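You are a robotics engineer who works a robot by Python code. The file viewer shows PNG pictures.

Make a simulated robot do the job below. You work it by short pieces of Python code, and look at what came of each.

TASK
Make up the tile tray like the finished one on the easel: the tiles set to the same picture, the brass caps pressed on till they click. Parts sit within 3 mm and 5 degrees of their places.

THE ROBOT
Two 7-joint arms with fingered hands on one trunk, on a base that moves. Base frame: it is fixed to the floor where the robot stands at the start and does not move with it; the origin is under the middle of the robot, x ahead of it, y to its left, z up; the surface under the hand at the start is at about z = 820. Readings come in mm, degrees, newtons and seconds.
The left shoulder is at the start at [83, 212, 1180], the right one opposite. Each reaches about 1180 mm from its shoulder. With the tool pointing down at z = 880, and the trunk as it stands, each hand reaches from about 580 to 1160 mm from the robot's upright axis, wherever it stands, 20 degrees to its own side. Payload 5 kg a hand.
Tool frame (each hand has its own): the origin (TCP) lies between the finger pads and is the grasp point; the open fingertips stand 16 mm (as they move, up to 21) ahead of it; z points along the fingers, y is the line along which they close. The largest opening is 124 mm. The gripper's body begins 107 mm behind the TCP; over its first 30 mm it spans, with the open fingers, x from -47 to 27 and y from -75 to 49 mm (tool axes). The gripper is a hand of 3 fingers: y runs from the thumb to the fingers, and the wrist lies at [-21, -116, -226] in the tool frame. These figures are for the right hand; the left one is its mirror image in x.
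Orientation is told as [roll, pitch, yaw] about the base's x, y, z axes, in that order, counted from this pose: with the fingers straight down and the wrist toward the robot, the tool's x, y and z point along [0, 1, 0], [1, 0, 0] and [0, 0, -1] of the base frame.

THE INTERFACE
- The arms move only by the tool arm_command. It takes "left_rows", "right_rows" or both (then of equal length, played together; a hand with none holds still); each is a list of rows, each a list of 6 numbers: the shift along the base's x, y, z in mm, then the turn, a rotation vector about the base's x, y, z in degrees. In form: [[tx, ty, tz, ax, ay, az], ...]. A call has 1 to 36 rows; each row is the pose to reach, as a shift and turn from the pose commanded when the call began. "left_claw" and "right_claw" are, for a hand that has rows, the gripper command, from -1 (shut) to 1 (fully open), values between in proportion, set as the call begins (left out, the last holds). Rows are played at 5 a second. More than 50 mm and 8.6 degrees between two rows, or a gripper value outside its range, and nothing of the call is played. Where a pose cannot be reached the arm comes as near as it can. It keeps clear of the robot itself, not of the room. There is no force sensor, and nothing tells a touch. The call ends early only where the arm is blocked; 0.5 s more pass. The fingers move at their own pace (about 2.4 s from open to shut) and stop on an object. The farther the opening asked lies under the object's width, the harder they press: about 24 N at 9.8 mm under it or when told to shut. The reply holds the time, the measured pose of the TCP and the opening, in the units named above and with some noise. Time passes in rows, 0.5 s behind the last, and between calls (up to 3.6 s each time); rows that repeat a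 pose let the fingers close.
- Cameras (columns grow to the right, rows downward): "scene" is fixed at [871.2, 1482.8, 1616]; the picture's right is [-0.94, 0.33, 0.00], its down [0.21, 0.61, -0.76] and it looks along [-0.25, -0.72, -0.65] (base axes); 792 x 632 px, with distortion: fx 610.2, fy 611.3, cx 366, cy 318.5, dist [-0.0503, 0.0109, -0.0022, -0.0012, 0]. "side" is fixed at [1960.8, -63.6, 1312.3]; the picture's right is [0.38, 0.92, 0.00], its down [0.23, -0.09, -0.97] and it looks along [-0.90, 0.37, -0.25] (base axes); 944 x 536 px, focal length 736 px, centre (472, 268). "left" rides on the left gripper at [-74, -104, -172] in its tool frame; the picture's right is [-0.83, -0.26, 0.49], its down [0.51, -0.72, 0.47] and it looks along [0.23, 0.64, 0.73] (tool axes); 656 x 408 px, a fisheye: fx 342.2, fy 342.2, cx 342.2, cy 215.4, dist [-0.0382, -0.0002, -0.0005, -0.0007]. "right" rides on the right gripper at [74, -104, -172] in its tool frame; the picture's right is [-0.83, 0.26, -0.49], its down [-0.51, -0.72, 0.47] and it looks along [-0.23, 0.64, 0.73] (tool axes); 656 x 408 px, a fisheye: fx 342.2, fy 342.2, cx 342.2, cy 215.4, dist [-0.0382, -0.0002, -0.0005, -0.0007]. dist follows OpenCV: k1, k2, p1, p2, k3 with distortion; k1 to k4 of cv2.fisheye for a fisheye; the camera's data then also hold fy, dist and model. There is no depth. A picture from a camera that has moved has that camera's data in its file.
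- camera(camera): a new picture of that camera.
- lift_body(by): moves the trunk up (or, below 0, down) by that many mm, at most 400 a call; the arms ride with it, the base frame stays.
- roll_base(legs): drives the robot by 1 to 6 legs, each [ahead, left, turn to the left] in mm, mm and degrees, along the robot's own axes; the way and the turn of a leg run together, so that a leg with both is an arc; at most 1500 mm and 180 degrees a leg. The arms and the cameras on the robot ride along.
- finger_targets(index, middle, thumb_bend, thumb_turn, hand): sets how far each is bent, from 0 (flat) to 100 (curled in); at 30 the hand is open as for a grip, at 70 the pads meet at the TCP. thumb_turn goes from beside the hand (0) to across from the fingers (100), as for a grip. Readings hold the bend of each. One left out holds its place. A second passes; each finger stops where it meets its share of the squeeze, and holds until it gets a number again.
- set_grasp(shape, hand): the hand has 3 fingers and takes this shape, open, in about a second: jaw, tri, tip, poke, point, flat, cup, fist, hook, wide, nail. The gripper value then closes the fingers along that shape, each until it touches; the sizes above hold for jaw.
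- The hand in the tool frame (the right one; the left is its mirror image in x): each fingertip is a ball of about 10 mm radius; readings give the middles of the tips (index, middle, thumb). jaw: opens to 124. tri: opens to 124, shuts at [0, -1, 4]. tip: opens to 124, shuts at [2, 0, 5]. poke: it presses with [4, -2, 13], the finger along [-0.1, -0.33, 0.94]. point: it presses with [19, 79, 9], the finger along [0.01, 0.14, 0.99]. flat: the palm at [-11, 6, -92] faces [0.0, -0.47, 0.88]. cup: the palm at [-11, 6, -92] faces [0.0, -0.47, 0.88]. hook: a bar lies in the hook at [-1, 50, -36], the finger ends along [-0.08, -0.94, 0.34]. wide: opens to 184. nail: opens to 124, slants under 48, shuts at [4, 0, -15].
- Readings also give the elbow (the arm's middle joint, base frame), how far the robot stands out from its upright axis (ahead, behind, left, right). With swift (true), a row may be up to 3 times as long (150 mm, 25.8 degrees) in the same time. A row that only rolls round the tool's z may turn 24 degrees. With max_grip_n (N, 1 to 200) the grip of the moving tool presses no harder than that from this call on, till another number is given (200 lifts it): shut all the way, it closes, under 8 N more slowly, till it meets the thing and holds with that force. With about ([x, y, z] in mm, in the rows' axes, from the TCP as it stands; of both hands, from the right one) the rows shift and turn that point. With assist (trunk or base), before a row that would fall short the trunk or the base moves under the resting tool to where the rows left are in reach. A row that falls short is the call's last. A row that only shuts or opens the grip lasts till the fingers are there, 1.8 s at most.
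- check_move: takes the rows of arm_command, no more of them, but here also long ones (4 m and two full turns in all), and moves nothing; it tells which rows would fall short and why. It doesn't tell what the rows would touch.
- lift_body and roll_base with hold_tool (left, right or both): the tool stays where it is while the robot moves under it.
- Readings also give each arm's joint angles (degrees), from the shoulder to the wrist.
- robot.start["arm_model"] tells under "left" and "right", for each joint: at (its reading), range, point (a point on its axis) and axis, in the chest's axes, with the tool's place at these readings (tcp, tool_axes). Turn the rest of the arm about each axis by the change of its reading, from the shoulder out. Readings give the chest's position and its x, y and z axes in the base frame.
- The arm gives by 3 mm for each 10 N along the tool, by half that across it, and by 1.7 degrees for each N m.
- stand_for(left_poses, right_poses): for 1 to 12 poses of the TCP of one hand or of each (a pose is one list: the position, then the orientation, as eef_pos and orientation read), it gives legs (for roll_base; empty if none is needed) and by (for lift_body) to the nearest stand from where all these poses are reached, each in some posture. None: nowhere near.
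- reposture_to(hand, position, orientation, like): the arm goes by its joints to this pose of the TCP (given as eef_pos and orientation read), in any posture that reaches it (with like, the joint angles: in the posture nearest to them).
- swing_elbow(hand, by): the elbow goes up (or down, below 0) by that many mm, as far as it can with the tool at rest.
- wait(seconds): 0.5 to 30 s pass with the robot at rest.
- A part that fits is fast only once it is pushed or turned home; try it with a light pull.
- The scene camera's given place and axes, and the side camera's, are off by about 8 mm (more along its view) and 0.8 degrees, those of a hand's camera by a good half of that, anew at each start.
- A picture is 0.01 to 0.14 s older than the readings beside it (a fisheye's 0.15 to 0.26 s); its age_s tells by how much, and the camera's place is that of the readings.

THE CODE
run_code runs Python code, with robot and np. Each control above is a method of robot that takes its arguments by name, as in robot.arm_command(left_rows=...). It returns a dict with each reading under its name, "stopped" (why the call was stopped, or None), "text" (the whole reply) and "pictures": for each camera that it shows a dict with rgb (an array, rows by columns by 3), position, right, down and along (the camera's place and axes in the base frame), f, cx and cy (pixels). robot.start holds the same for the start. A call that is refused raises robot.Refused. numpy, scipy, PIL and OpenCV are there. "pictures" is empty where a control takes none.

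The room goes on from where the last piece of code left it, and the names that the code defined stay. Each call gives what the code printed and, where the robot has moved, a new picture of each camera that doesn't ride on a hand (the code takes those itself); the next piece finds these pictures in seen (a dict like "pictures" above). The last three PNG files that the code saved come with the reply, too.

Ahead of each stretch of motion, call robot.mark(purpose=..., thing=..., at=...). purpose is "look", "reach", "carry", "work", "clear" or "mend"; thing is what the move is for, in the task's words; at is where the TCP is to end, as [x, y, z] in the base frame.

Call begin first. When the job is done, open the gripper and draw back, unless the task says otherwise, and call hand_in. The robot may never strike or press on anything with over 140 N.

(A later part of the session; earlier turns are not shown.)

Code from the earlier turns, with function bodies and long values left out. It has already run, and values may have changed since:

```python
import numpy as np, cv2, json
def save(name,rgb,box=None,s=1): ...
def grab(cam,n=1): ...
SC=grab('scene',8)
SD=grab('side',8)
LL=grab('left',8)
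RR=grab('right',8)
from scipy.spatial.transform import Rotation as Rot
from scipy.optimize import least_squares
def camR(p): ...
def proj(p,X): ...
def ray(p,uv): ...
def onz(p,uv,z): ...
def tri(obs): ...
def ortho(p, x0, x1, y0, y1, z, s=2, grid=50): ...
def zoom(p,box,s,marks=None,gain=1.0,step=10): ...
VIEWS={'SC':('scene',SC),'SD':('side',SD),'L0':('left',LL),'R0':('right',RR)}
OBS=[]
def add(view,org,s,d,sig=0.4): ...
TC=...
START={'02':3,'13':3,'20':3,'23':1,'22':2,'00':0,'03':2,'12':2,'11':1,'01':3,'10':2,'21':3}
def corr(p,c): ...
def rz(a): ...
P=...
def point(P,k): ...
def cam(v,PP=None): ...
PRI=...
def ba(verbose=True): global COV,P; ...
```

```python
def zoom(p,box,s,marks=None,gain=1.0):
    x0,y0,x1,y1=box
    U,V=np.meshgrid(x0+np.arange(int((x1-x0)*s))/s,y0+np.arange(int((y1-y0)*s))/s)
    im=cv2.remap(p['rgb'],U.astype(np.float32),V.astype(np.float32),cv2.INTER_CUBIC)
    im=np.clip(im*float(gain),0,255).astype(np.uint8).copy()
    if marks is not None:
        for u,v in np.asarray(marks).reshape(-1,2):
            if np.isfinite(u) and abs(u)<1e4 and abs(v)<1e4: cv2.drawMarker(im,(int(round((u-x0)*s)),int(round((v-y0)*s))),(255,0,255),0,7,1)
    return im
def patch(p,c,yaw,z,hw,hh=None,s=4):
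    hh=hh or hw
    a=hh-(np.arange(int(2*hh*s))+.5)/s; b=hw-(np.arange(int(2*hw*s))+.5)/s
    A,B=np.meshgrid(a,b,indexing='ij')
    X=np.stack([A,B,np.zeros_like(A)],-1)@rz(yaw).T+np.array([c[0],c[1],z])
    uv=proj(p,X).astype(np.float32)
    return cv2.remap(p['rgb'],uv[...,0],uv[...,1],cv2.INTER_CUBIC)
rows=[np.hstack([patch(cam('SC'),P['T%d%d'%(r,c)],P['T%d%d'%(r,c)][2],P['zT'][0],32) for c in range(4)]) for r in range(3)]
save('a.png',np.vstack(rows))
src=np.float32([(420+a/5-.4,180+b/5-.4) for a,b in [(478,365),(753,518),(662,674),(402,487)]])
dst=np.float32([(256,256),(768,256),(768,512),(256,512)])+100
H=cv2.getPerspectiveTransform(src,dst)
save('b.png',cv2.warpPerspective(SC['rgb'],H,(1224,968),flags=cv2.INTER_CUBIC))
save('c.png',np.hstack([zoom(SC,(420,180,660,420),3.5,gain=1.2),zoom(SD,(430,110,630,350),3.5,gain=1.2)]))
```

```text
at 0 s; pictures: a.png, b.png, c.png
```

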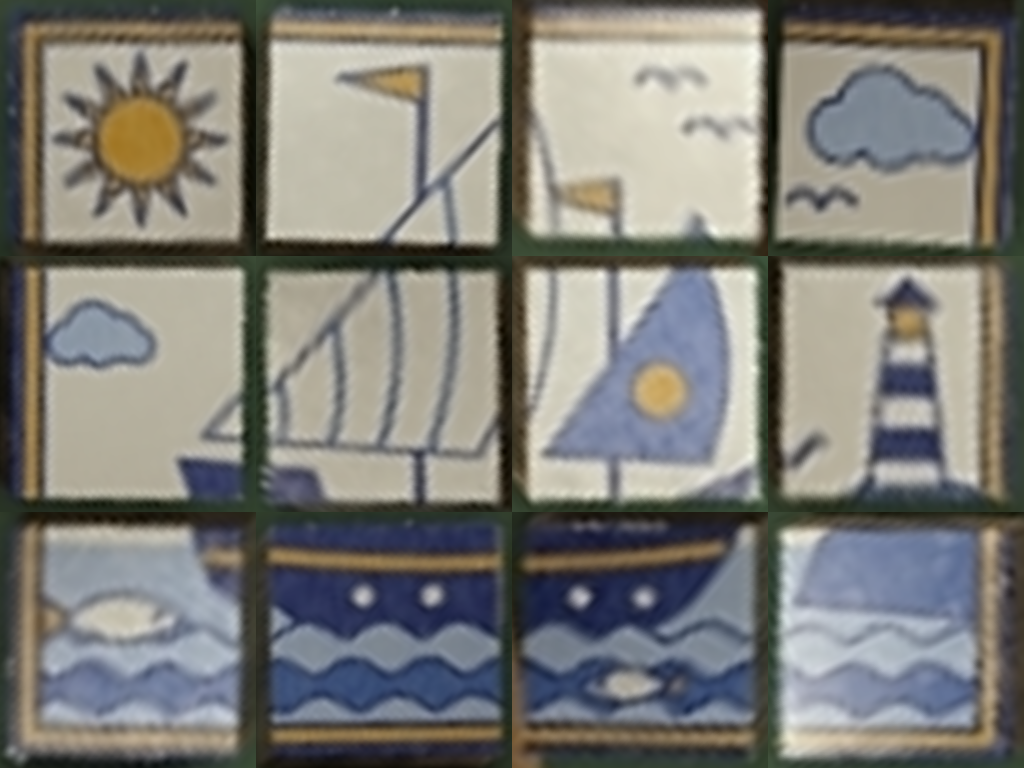

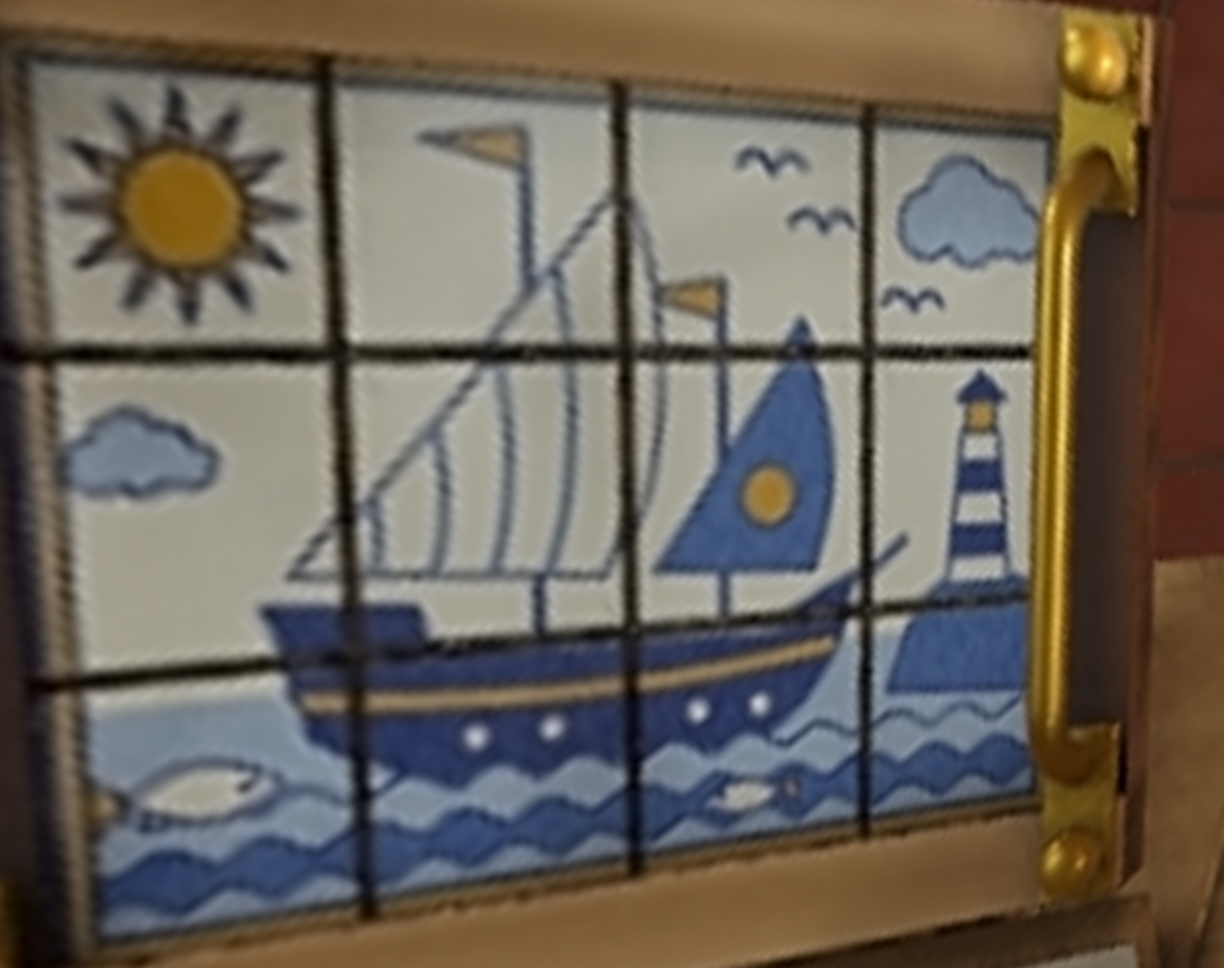

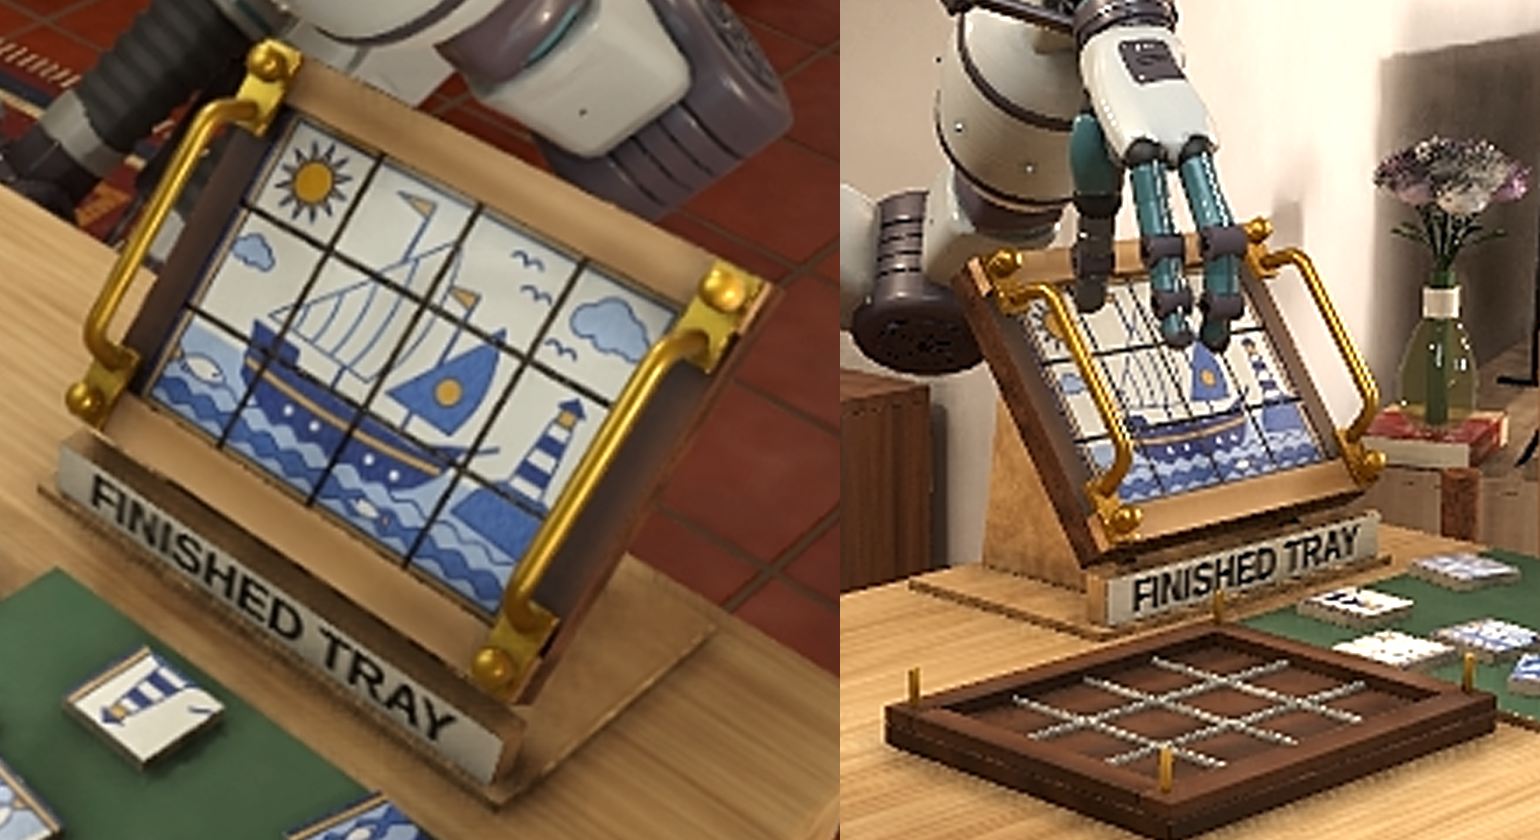

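```python
sc=cam('SC'); sd=cam('SD')
TR0=P['tray'].copy()
def uvz(X):
    X=np.asarray(X,float); return (X-np.array([TR0[0],TR0[1],0]))@rz(TR0[2])
def xyz(U):
    return np.asarray(U,float)@rz(TR0[2]).T+np.array([TR0[0],TR0[1],0])
E={'capTL':((265,67),(1007,263)),'capBL':((84,402),(1128,518)),'capTR':((721,289),(1257,229)),'capBR':((491,663),(1372,463)),
 'bFL':((38,490),(1096,630)),'bFR':((497,805),(1390,560)),'hLT':((208,115),(1045,295)),'hLB':((95,335),(1122,447)),'hRT':((660,352),(1304,261)),'hRB':((517,595),(1372,398))}
for k,(a,b) in E.items():
    X,e=tri([(sc,np.array([420+a[0]/3.5,180+a[1]/3.5])),(sd,np.array([430+(b[0]-840)/3.5,110+b[1]/3.5]))])
    print(k,X,uvz(X),e)
print('plate back',uvz(onz(sc,(420+718/3.5,180+628/3.5),829)),uvz(onz(sd,(430+70/3.5,110+582/3.5),829)))
for n,uv in dict(FR=(63,232),NR=(281,152),NL=(681,388),FLish=(420,631)).items(): print('table',n,uvz(onz(sc,uv,824.7)))
for n,uv in dict(NR=(103,358),FR=(292,503),FL=(766,298)).items(): print('table sd',n,uvz(onz(sd,uv,824.7)))
for k in P:
    if k[0] in 'Tshm' and k!='sh': print(k,uvz([*P[k][:2],0])[:2], P[k][2]-TR0[2] if k[0]=='T' else '')
print('robot',uvz([0,0,0]))
X,e=tri([(sc,np.array([680,408.])),(sd,np.array([640,203.]))]); print('chair?',uvz(X),e)
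save('a.png',zoom(SC,(330,0,700,260),4,gain=1.3))
save('b.png',zoom(SD,(0,0,560,400),2.7,gain=1.3))
```

```text
capTL [ 330.19  632.69 1064.16] [-303.84  134.21 1064.16] [array([-0.,  0.]), array([-0., -0.])]
capBL [440.19 676.78 903.7 ] [-185.36  136.23  903.7 ] [array([ 0. , -0.1]), array([0. , 0.1])]
capTR [ 231.93  881.01 1066.58] [-307.21  401.24 1066.58] [array([-0.1,  0.2]), array([-0.1, -0.1])]
capBR [342.48 923.81 904.44] [-188.66  401.85  904.44] [array([-0.2,  0.8]), array([-0.3, -0.4])]
bFL [450.14 652.18 827.6 ] [-184.83  109.7   827.6 ] [array([ 0.5, -1.6]), array([0.9, 1.1])]
bFR [335.44 947.75 826.01] [-186.71  426.74  826.01] [array([-0.3,  0.8]), array([-0.4, -0.4])]
hLT [ 367.67  644.42 1047.83] [-264.65  131.83 1047.83] [array([-0.2,  0.8]), array([-0.3, -0.5])]
hLB [436.18 674.78 949.7 ] [-189.82  135.78  949.7 ] [array([ 0.4, -1.5]), array([0.7, 1. ])]
hRT [ 272.9   897.65 1049.38] [-263.    402.2  1049.38] [array([-0.6,  2.2]), array([-0.7, -1.1])]
hRB [339.62 924.58 951.37] [-191.06  403.6   951.37] [array([ 0.1, -0.5]), array([0.2, 0.2])]
plate back [[-378.04  429.34  829.  ]] [[-367.18  101.44  829.  ]]
table FR [[ 271.69 -701.03  824.7 ]]
table NR [[-377.82 -715.57  824.7 ]]
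table NL [[-395.67  534.68  824.7 ]]
table FLish [[251.41 534.33 824.7 ]]
table sd NR [[-366.28 -726.77  824.7 ]]
table sd FR [[ 271.94 -718.84  824.7 ]]
table sd FL [[254.73 532.3  824.7 ]]
sAf [ -50.78 -542.81] 
sAn [-317.58 -540.61] 
sBf [ -64.63 -584.14] 
sBn [-331.3  -586.79] 
hAf [ -30.25 -390.  ] 
hAn [-230.62 -396.99] 
hBf [-112.41 -331.98] 
m1FR [  20.22 -621.08] 
m1FL [  15.09 -284.79] 
m1NL [-360.68 -287.82] 
m1NR [-355.78 -627.15] 
m2FR [234.76 170.21] 
m2FL [229.71 507.28] 
m2NL [-146.01  503.43] 
m2NR [-141.94  165.36] 
T02 [ -7.67 202.93] 0.095024904265685
T13 [-96.6  273.14] -0.9210114921371577
T20 [ 17.78 274.04] 84.37301244114808
T23 [ 96.93 238.95] 116.11694631532667
T22 [-105.81  410.3 ] 78.60123853826597
T00 [ 37.04 374.68] -160.3408005703061
T03 [ -1.31 459.2 ] 38.38434254218227
T12 [188.89 268.49] 15.013745228655484
T11 [114.2  360.59] -190.72005374816084
T01 [187.81 358.59] -89.81740659213564
T10 [168.45 447.68] -4.748069032514451
T21 [ 92.54 470.8 ] -94.32838994723127
robot [-837.76 -339.35    0.  ]
chair? [-155.84  599.49  996.03] [array([-1.7,  5.4]), array([-1.8, -2.2])]
at 0 s; pictures: a.png, b.png
```

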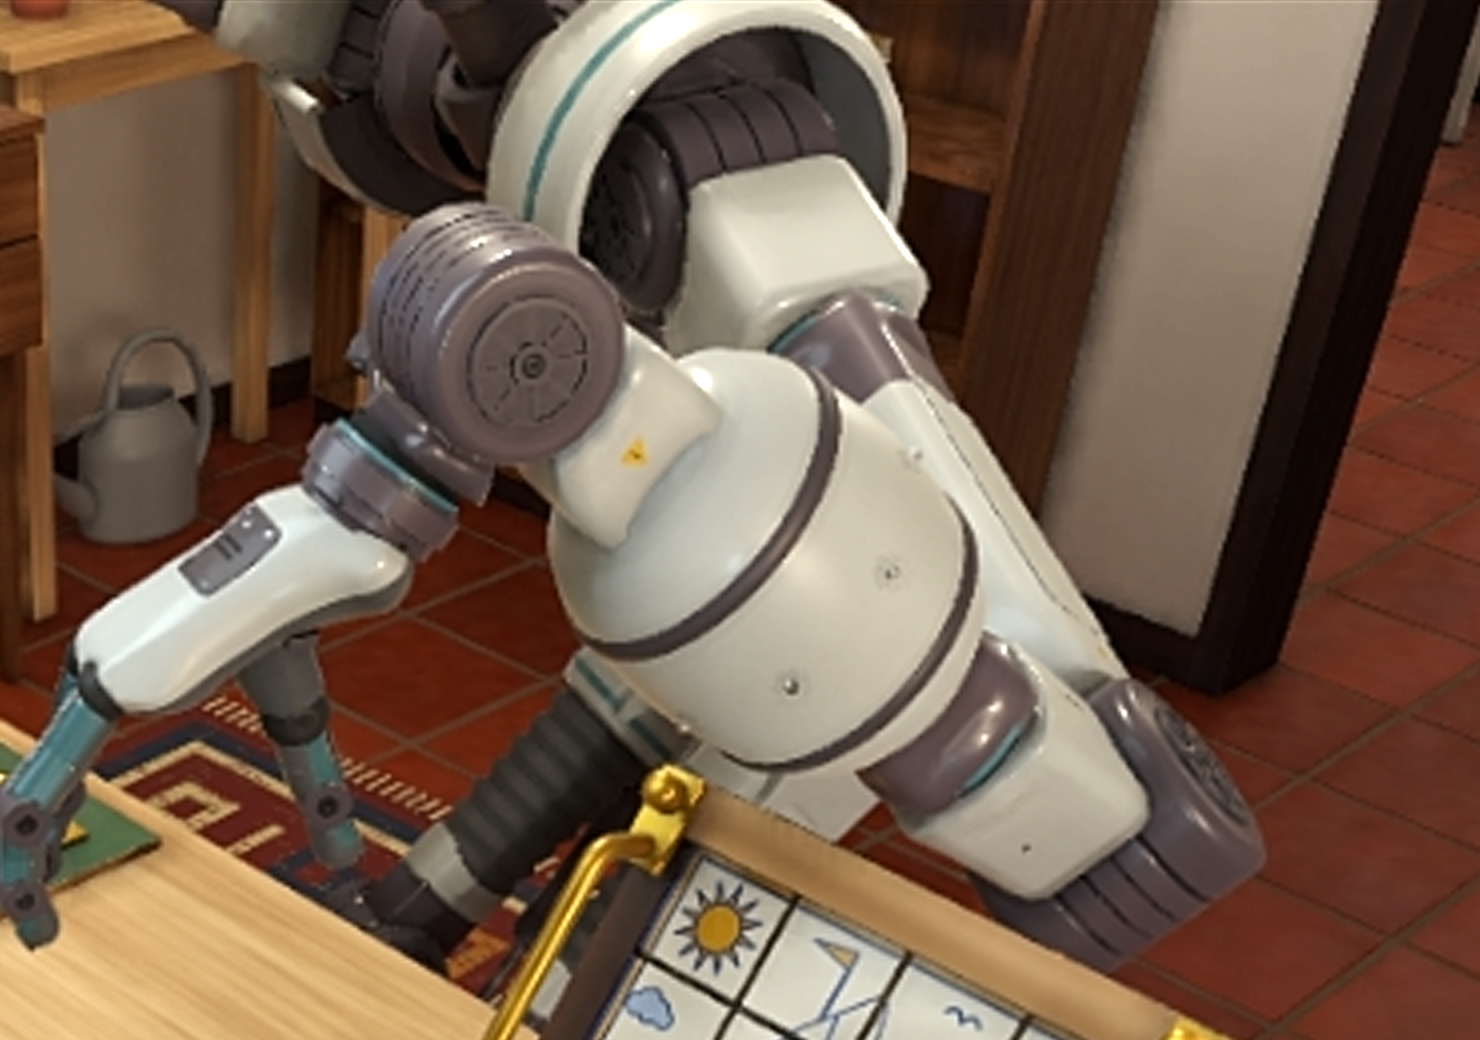

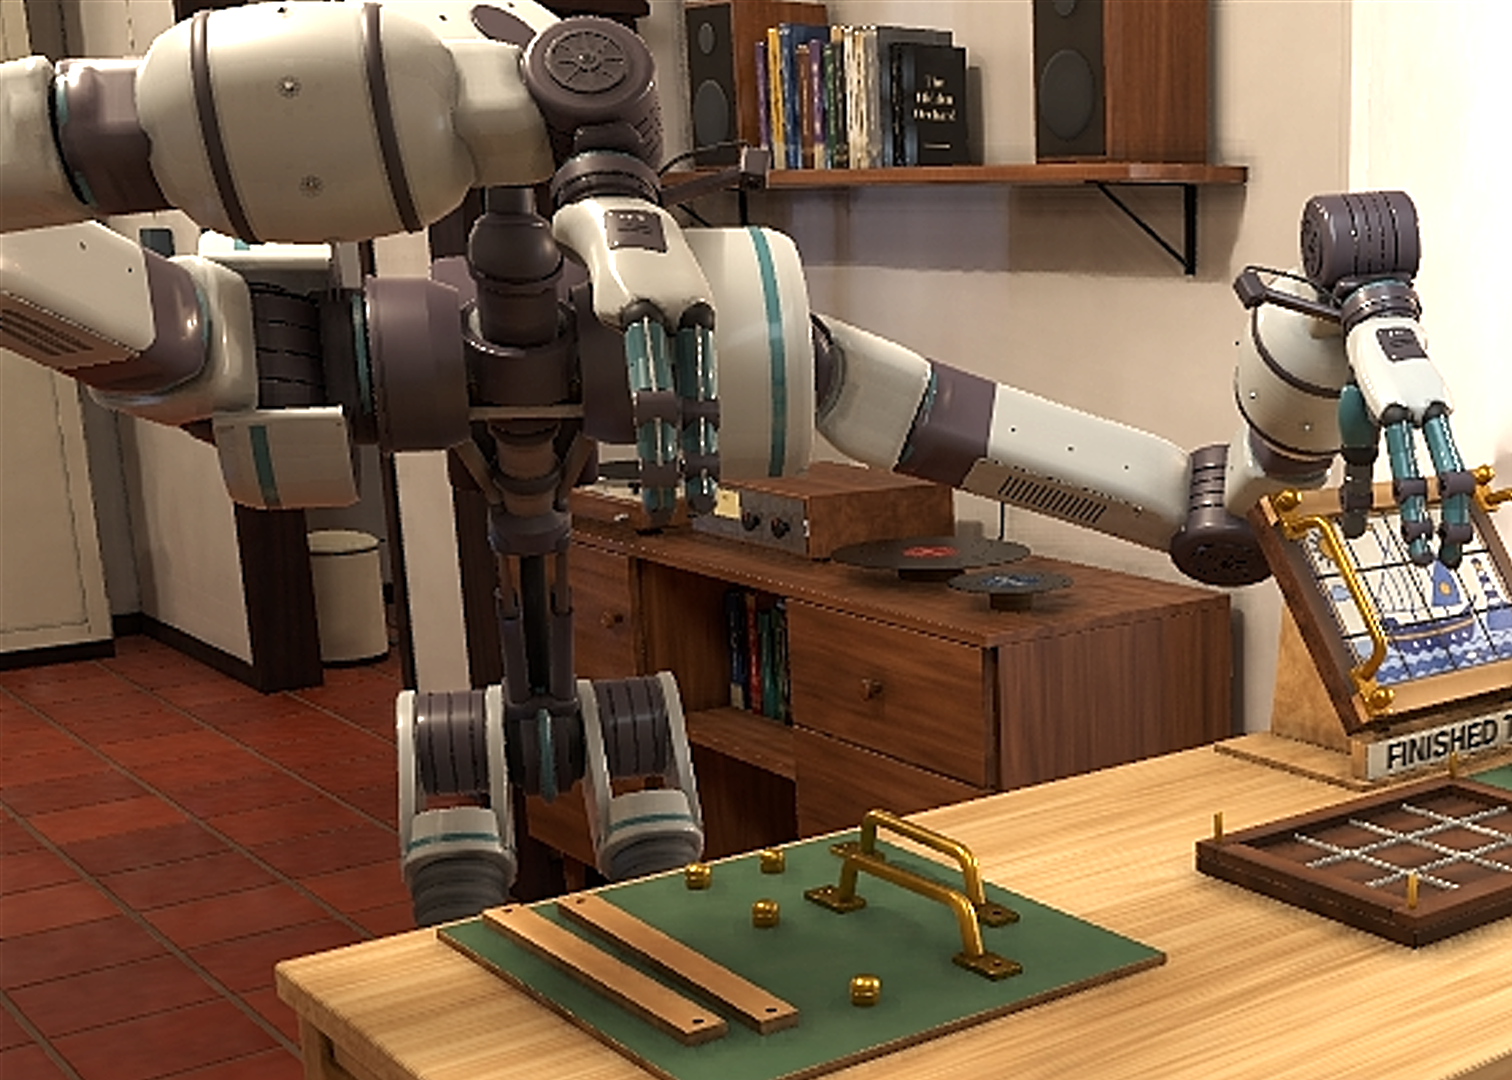

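```python
AM=robot.start['arm_model']
R0T=np.array([[0,1,0],[1,0,0],[0,0,-1.]]).T   # columns: tool axes
def Rtool(o): return Rot.from_euler('xyz',o,degrees=True).as_matrix()@R0T
def ori(R): return Rot.from_matrix(R@R0T.T).as_euler('xyz',degrees=True)
def fk(h,q):
    m=AM[h]; R=np.eye(3); t=np.zeros(3); pts=[]; axs=[]; Ts=[]
    for i in range(7):
        p=np.array(m['point'][i]); a=np.array(m['axis'][i]); a=a/np.linalg.norm(a)
        pts.append(R@p+t); axs.append(R@a)
        th=np.radians(q[i]-m['at'][i]); K=np.array([[0,-a[2],a[1]],[a[2],0,-a[0]],[-a[1],a[0],0]])
        Ri=np.eye(3)+np.sin(th)*K+(1-np.cos(th))*K@K
        t=R@(p-Ri@p)+t; R=R@Ri; Ts.append((R,t))
    return np.array(pts),np.array(axs),R@np.array(m['tcp'])+t,R@np.array(m['tool_axes']).T,Ts
def chest(r): return np.array(r['chest position']),np.array(r['chest axes']).T
cp,cR=chest(robot.start)
for h in ['left','right']:
    pts,axs,t,R,Ts=fk(h,robot.start[h+'_joint angles'])
    print(h,pts@cR.T+cp,t@cR.T+cp,ori(cR@R))
    print('wrist in tool',(pts[5]-t)@R,(pts[6]-t)@R,'axis7',axs[6]@R, 'len',np.linalg.norm(pts[3]-pts[1]),np.linalg.norm(pts[5]-pts[3]))
r=robot.check_move(left_rows=[[100,0,-150,0,0,21],[100,200,-150,0,0,21],[100,470,-200,0,0,21]]); print({k:v for k,v in r.items()})
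r=robot.stand_for(left_poses=[[660,1094,850,0,0,21],[417,961,850,0,0,10],[662,615,850,0,0,21],[742,933,850,0,0,35]]); print(r)
pts=fk('left',robot.start['left_joint angles'])[0]@cR.T+cp
line=np.vstack([pts[i]+(pts[i+1]-pts[i])*np.linspace(0,1,6)[:,None] for i in range(6)])
save('a.png',zoom(SC,(330,0,700,260),4,marks=proj(sc,line),gain=1.3))
print(np.linalg.norm(pts-sc['position'],axis=1)/610/4)
```

```text
left [[  81.8   128.5  1180.22]
 [  81.8   212.3  1180.22]
 [  76.61  344.75 1125.12]
 [  93.7   662.65 1015.36]
 [ 211.47  679.97 1099.5 ]
 [ 440.8   644.33 1290.13]
 [ 473.84  644.32 1246.14]] [ 556.23  622.85 1064.53] [-0.05  0.08  0.05]
wrist in tool [  21.41 -115.72 -225.46] [  21.41  -82.62 -181.51] axis7 [ 0.  -0.6 -0.8] len 479.722685750575 443.0712584347548
right [[  81.8  -127.4  1180.22]
 [  81.8  -211.1  1180.22]
 [ 203.69 -274.91 1221.1 ]
 [ 502.48 -391.69 1323.71]
 [ 548.28 -255.5  1348.38]
 [ 574.29   42.39 1375.31]
 [ 607.36   42.41 1331.33]] [ 689.94   63.83 1149.72] [-0.    0.04  0.04]
wrist in tool [ -21.39 -115.81 -225.51] [ -21.39  -82.71 -181.56] axis7 [-0.   0.6  0.8] len 479.76433694599956 442.99807040674534
{'stopped': None, 'text': 'left hand would fall short: row 3 (row 3: the arm is stretched; short by 62.0 mm and 0.0 degrees; no clear posture reaches the last pose from here; it does with the base 141.0 mm ahead and 141.0 to the left; with assist the robot looks for a place from which the rows are in reach)\nleft fingertips at the last pose, as now bent (base frame): [[727.0, 1109.0, 861.0], [718.0, 1133.0, 860.0], [590.0, 1066.0, 863.0]]', 'left hand would fall short': 'row 3 (row 3: the arm is stretched; short by 62.0 mm and 0.0 degrees; no clear posture reaches the last pose from here; it does with the base 141.0 mm ahead and 141.0 to the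 left; with assist the robot looks for a place from which the rows are in reach)', 'left fingertips at the last pose, as now bent (base frame)': [[727.0, 1109.0, 861.0], [718.0, 1133.0, 860.0], [590.0, 1066.0, 863.0]], 'pictures': {}}
{'stopped': None, 'text': 'legs: [[150.0, 225.0, 0.0]]\nby: 0.0', 'legs': [[150.0, 225.0, 0.0]], 'by': 0.0, 'pictures': {}}
[0.67 0.64 0.61 0.53 0.48 0.41 0.41]
at 0 s; pictures: scene, side, a.png
```

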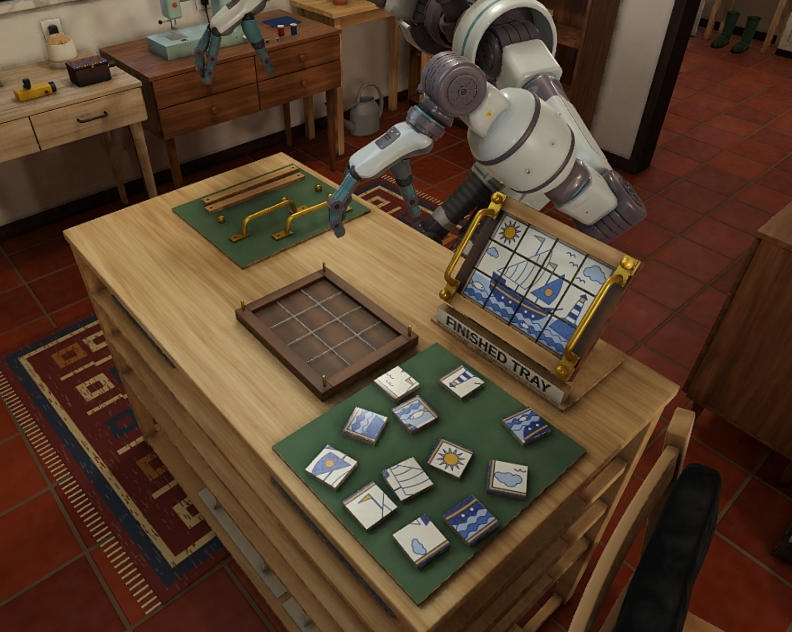

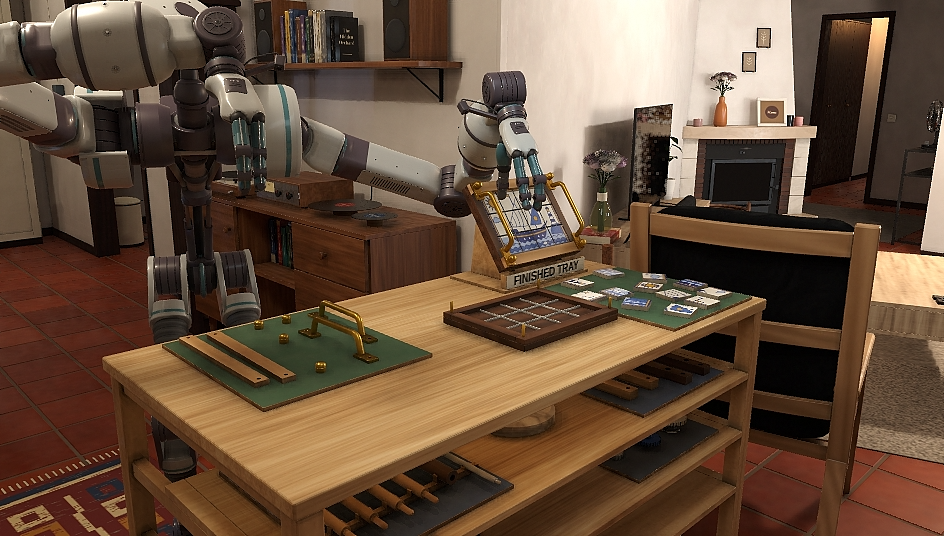

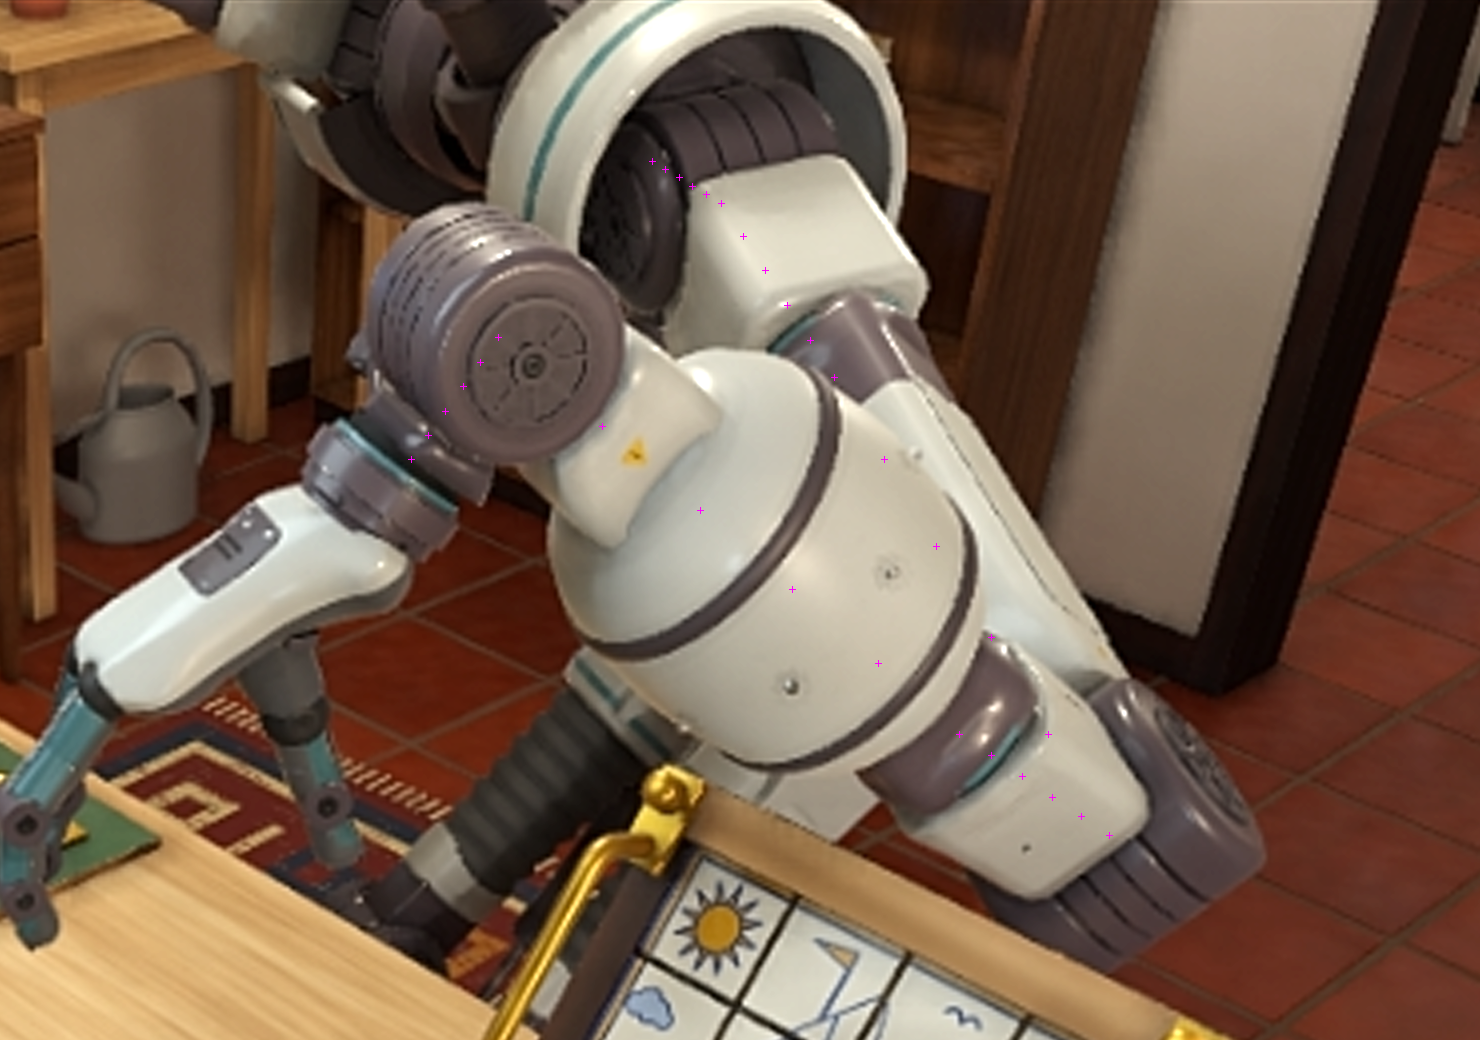

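```python
from scipy.spatial import cKDTree
def seg(a,b,n=12): return np.array(a,float)+(np.array(b,float)-np.array(a,float))*np.linspace(0,1,n)[:,None]
ez=[]
for v in np.linspace(118,420,22):
    ez+=[seg((-178,v,830),(-190,v,890),5),seg((-190,v,890),(-320,v,1072),16),seg((-320,v,1072),(-342,v,1056),3),seg((-342,v,1056),(-375,v,830),14)]
for v in (134,402):
    ez+=[seg((-183,v,950),(-258,v,1054),10),seg((-258,v,1054),(-300,v,1074),5),seg((-178,v,905),(-183,v,950),4)]
EZ=xyz(np.vstack(ez))
ch=[seg((u,585,700),(u,585,1010),12) for u in np.linspace(-180,450,25)]
OBST=cKDTree(np.vstack([EZ,xyz(np.vstack(ch))]))
def spheres(h,q,cp,cR):
    pts,axs,t,R,Ts=fk(h,q); sx=1 if h=='left' else -1
    S=[]
    for a in np.linspace(0.2,1,7): S.append([*(pts[1]+(pts[3]-pts[1])*a),60])
    for a in (-40,40): S.append([*(pts[3]+axs[3]*a),62])
    for a in (.5,1): S.append([*(pts[3]+(pts[4]-pts[3])*a),58])
    d=(pts[4]-pts[5]); d/=np.linalg.norm(d)
    for a,rr in [(0,68),(60,55),(125,88),(160,95),(190,92),(250,60)]: S.append([*(pts[5]+d*a),rr])
    for l,rr in [((21,-83,-181),45),((15,-50,-140),45),((10,-10,-110),42),((8,25,-85),38),((-74,-104,-172),28),((-40,-105,-185),25),((0,-55,-70),28)]:
        S.append([*(t+R@np.array([l[0]*sx,l[1],l[2]])),rr])
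    S=np.array(S); S[:,:3]=S[:,:3]@cR.T+cp
    return S
def clearance(h,q,cp,cR):
    S=spheres(h,q,cp,cR); d=OBST.query(S[:,:3])[0]-S[:,3]; return d.min()
def jac(h,q):
    pts,axs,t,R,Ts=fk(h,q)
    J=np.vstack([np.cross(axs,t-pts).T/300,axs.T]); return J,t,R,pts
def ik(h,q,pos,Rt,cp,cR,it=30,bias=None):
    q=np.array(q,float); p=(np.array(pos)-cp)@cR; Rc=cR.T@Rt; rg=np.array(AM[h]['range'])
    for i in range(it):
        J,t,R,pts=jac(h,q); e=np.r_[(p-t)/300,Rot.from_matrix(Rc@R.T).as_rotvec()]
        n=np.linalg.norm(e)
        if n<3e-4: break
        if n>.4: e*=.4/n
        dq=J.T@np.linalg.solve(J@J.T+1e-4*np.eye(6),e)
        q=np.clip(q+np.degrees(dq),rg[:,0],rg[:,1])
    return q,n
def family(h,q,pos,Rt,cp,cR,step=8):
    # walk along the self-motion from q
    q,n=ik(h,q,pos,Rt,cp,cR,60)
    if n>1e-3: return []
    out=[q]; rg=np.array(AM[h]['range'])
    for sg in (1,-1):
        qq=q.copy(); prev=None
        for i in range(40):
            N=np.linalg.svd(jac(h,qq)[0])[2][-1]
            if prev is None: N=N*sg
            elif N@prev<0: N=-N
            prev=N; q2=qq+N*step
            if np.any(q2<rg[:,0]+3) or np.any(q2>rg[:,1]-3): break
            qq,n=ik(h,q2,pos,Rt,cp,cR,8)
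            if n>1e-3: break
            out=out+[qq] if sg==1 else [qq]+out
    return out
def stand(u,v,hd,cz=1190.6,cx=64.7,pitch=31.25):
    b=xyz([u,v,0]); Rb=rz(TR0[2]+hd)
    return b+Rb@[cx,0,cz],Rb@Rot.from_euler('y',pitch,degrees=True).as_matrix()
def elbow(h,q,cp,cR): return fk(h,q)[0][3]@cR.T+cp
import time; t0=time.time()
print('now',clearance('left',robot.start['left_joint angles'],cp,cR))
for h,q0,st in [('left',[120,60,60,80,100,-50,0],(-720,-50,0)),('left',[120,60,60,80,100,-50,0],(-720,-50,0,1379,0,10)),('right',[120,40,-60,80,-100,60,0],(-700,-50,35)),('right',[120,40,-60,80,-100,60,0],(-700,0,35,1379,0,10))]:
    c1,R1=stand(*st); print(h,st)
    for k,yaws in [('T22',(-101,-11,79)),('T13',(-91,-1,89)),('T10',(-95,-5,85))]:
        for y in yaws:
            F=family(h,q0,[*P[k][:2],850],Rtool([0,0,TR0[2]+y]),c1,R1,12)
            print('  ',k,y,[(int(elbow(h,q,c1,R1)[2]),int(clearance(h,q,c1,R1))) for q in F[::2]])
print(time.time()-t0)
```

```text
now 5.653862692565966
left (-720, -50, 0)
   T22 -101 [(903, -32), (969, -40), (1033, -30), (1080, -18), (1115, -7), (1145, 1), (1172, 9), (1203, 18), (1240, 25)]
   T22 -11 [(750, -62), (771, -69), (823, -42), (905, -14), (1010, -1), (1124, 0), (1162, 0), (1168, 0), (1170, 0), (1171, 0), (1171, 0)]
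   T22 79 [(810, -85), (766, -89)]
   T13 -91 [(829, -87), (888, -58), (959, -34), (1023, -17), (1074, -6), (1115, 2), (1151, 9), (1188, 17), (1229, 27)]
   T13 -1 [(776, -82), (741, -71), (731, -62), (749, -59), (797, -71), (872, -78), (960, -83), (1032, -87), (1080, -88), (1114, -77), (1142, -67), (1169, -56), (1199, -47), (1240, -35)]
   T13 89 [(769, -78)]
   T10 -95 []
   T10 -5 [(1329, 56), (1274, 56), (1207, 56), (1135, 16), (1062, -34), (995, -47), (938, -57), (897, -55), (875, -35), (876, -52), (899, -42), (941, -31), (993, -13), (1046, -12), (1094, 0), (1138, 13), (1182, 29), (1228, 47), (1273, 56)]
   T10 85 [(1066, -3), (1009, -25), (959, -53), (921, -56), (901, -50), (899, -47), (915, -45), (944, -35), (984, -42), (1030, -48), (1079, -34), (1129, 6), (1180, 38), (1230, 74), (1277, 74)]
left (-720, -50, 0, 1379, 0, 10)
   T22 -101 []
   T22 -11 [(1043, -65), (986, -86), (943, -81), (921, -82), (925, -87), (957, -70), (1014, -41), (1087, -21), (1157, -5), (1210, 0), (1247, 0), (1276, 0), (1301, 0), (1327, 0), (1355, 0)]
   T22 79 [(1427, 24)]
   T13 -91 []
   T13 -1 []
   T13 89 []
   T10 -95 []
   T10 -5 [(1323, 56), (1288, 56), (1246, 56), (1201, 43), (1158, -2), (1121, -39), (1094, -46), (1079, -46), (1079, -42), (1094, -47), (1120, -23), (1153, 14), (1188, 42), (1224, 56), (1258, 56), (1287, 56), (1310, 56), (1327, 56)]
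   T10 85 []
right (-700, -50, 35)
   T22 -101 [(1156, 18), (1216, 18), (1268, 18)]
   T22 -11 [(1087, -26), (1168, -26), (1251, -26), (1327, -26), (1389, -26)]
   T22 79 [(795, -55)]
   T13 -91 [(1159, 58), (1236, 58), (1307, 58), (1366, 58)]
   T13 -1 [(1027, -5), (1106, 13), (1189, 20), (1274, 20), (1356, 20)]
   T13 89 []
   T10 -95 []
   T10 -5 [(1020, 28), (1069, 28), (1122, 28), (1176, 28), (1226, 28), (1269, 28)]
   T10 85 [(1243, 75), (1216, 75), (1183, 75), (1144, 75), (1102, 75), (1059, 75), (1021, 75), (989, 51), (970, 3), (964, -40)]
right (-700, 0, 35, 1379, 0, 10)
   T22 -101 [(1317, 18), (1288, 18), (1252, 18), (1215, 18)]
   T22 -11 [(1099, -26), (1163, -26), (1231, -26), (1301, -26), (1367, -26)]
   T22 79 [(1406, 42), (1380, 42), (1335, 42), (1274, 42), (1208, 42), (1142, 42)]
   T13 -91 [(1217, 58), (1279, 58), (1338, 58), (1389, 58)]
   T13 -1 [(1391, 20), (1321, 20), (1250, 20), (1181, 4), (1115, -16)]
   T13 89 []
   T10 -95 []
   T10 -5 [(1186, 28), (1209, 28), (1232, 28), (1254, 28), (1273, 28)]
   T10 85 []
1.4325857162475586
at 0 s; pictures: none, as the robot has not moved
```

```python
for h in ['left','right']:
    pts,axs,t,R,Ts=fk(h,np.zeros(7)); print(h); print(pts); print(axs); print(t); print(R)
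for a,b in [((760,233),(455,222)),((760,233),(366,240))]:
    X,e=tri([(sc,np.array(a,float)),(sd,np.array(b,float))]); print(X,uvz(X),e)
print('floor pts', [uvz(onz(sc,uv,0))[0] for uv in [(688,400),(790,447),(645,172),(600,160),(540,80)]])
print('side floor', [uvz(onz(sd,uv,0))[0] for uv in [(100,254),(118,250),(20,244)]])
save('a.png',zoom(SD,(90,230,330,536),4,gain=1.8))
```

```text
left
[[  20.    127.9     0.  ]
 [  20.    211.7     0.  ]
 [  19.97  211.75 -143.55]
 [  55.88  211.67 -478.38]
 [  19.93  211.66 -619.64]
 [  19.91  211.68 -919.98]
 [  19.9   211.68 -975.  ]]
[[ 0. -1.  0.]
 [ 1.  0. -0.]
 [-0.  0.  1.]
 [-0. -1.  0.]
 [ 0.  0.  1.]
 [-0. -1.  0.]
 [-0.  0.  1.]]
[  -23.34   190.27 -1169.68]
[[ 0.   0.8 -0.6]
 [ 1.   0.  -0. ]
 [-0.  -0.6 -0.8]]
right
[[  20.   -128.      0.  ]
 [  20.   -211.7     0.  ]
 [  19.98 -211.69 -143.52]
 [  55.88 -211.73 -478.42]
 [  20.02 -211.7  -619.73]
 [  20.   -211.68 -919.96]
 [  20.   -211.69 -974.98]]
[[ 0. -1.  0.]
 [-1.  0. -0.]
 [-0.  0. -1.]
 [ 0. -1.  0.]
 [ 0. -0. -1.]
 [-0. -1.  0.]
 [ 0. -0. -1.]]
[  -23.19  -190.3  -1169.76]
[[-0.   0.8 -0.6]
 [ 1.  -0.  -0. ]
 [-0.  -0.6 -0.8]]
[-228.14  771.05  906.76] [-776.26  462.38  906.76] [array([-7.1, 21.1]), array([ -6. , -12.6])]
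[-528.88  569.29  765.9 ] [-1129.15   381.     765.9 ] [array([-0.6,  2.2]), array([-0.8, -1.5])]
floor pts [array([-1291.57,   372.48,     0.  ]), array([-1358.39,   707.14,    -0.  ]), array([-2744.85,  -663.51,     0.  ]), array([-2672.7 ,  -917.15,     0.  ]), array([-3479.2 , -1978.55,     0.  ])]
side floor [array([-4957.86,   614.86,     0.  ]), array([-5010.28,   763.87,     0.  ]), array([-5745.31,   253.78,     0.  ])]
at 0 s; pictures: a.png
```

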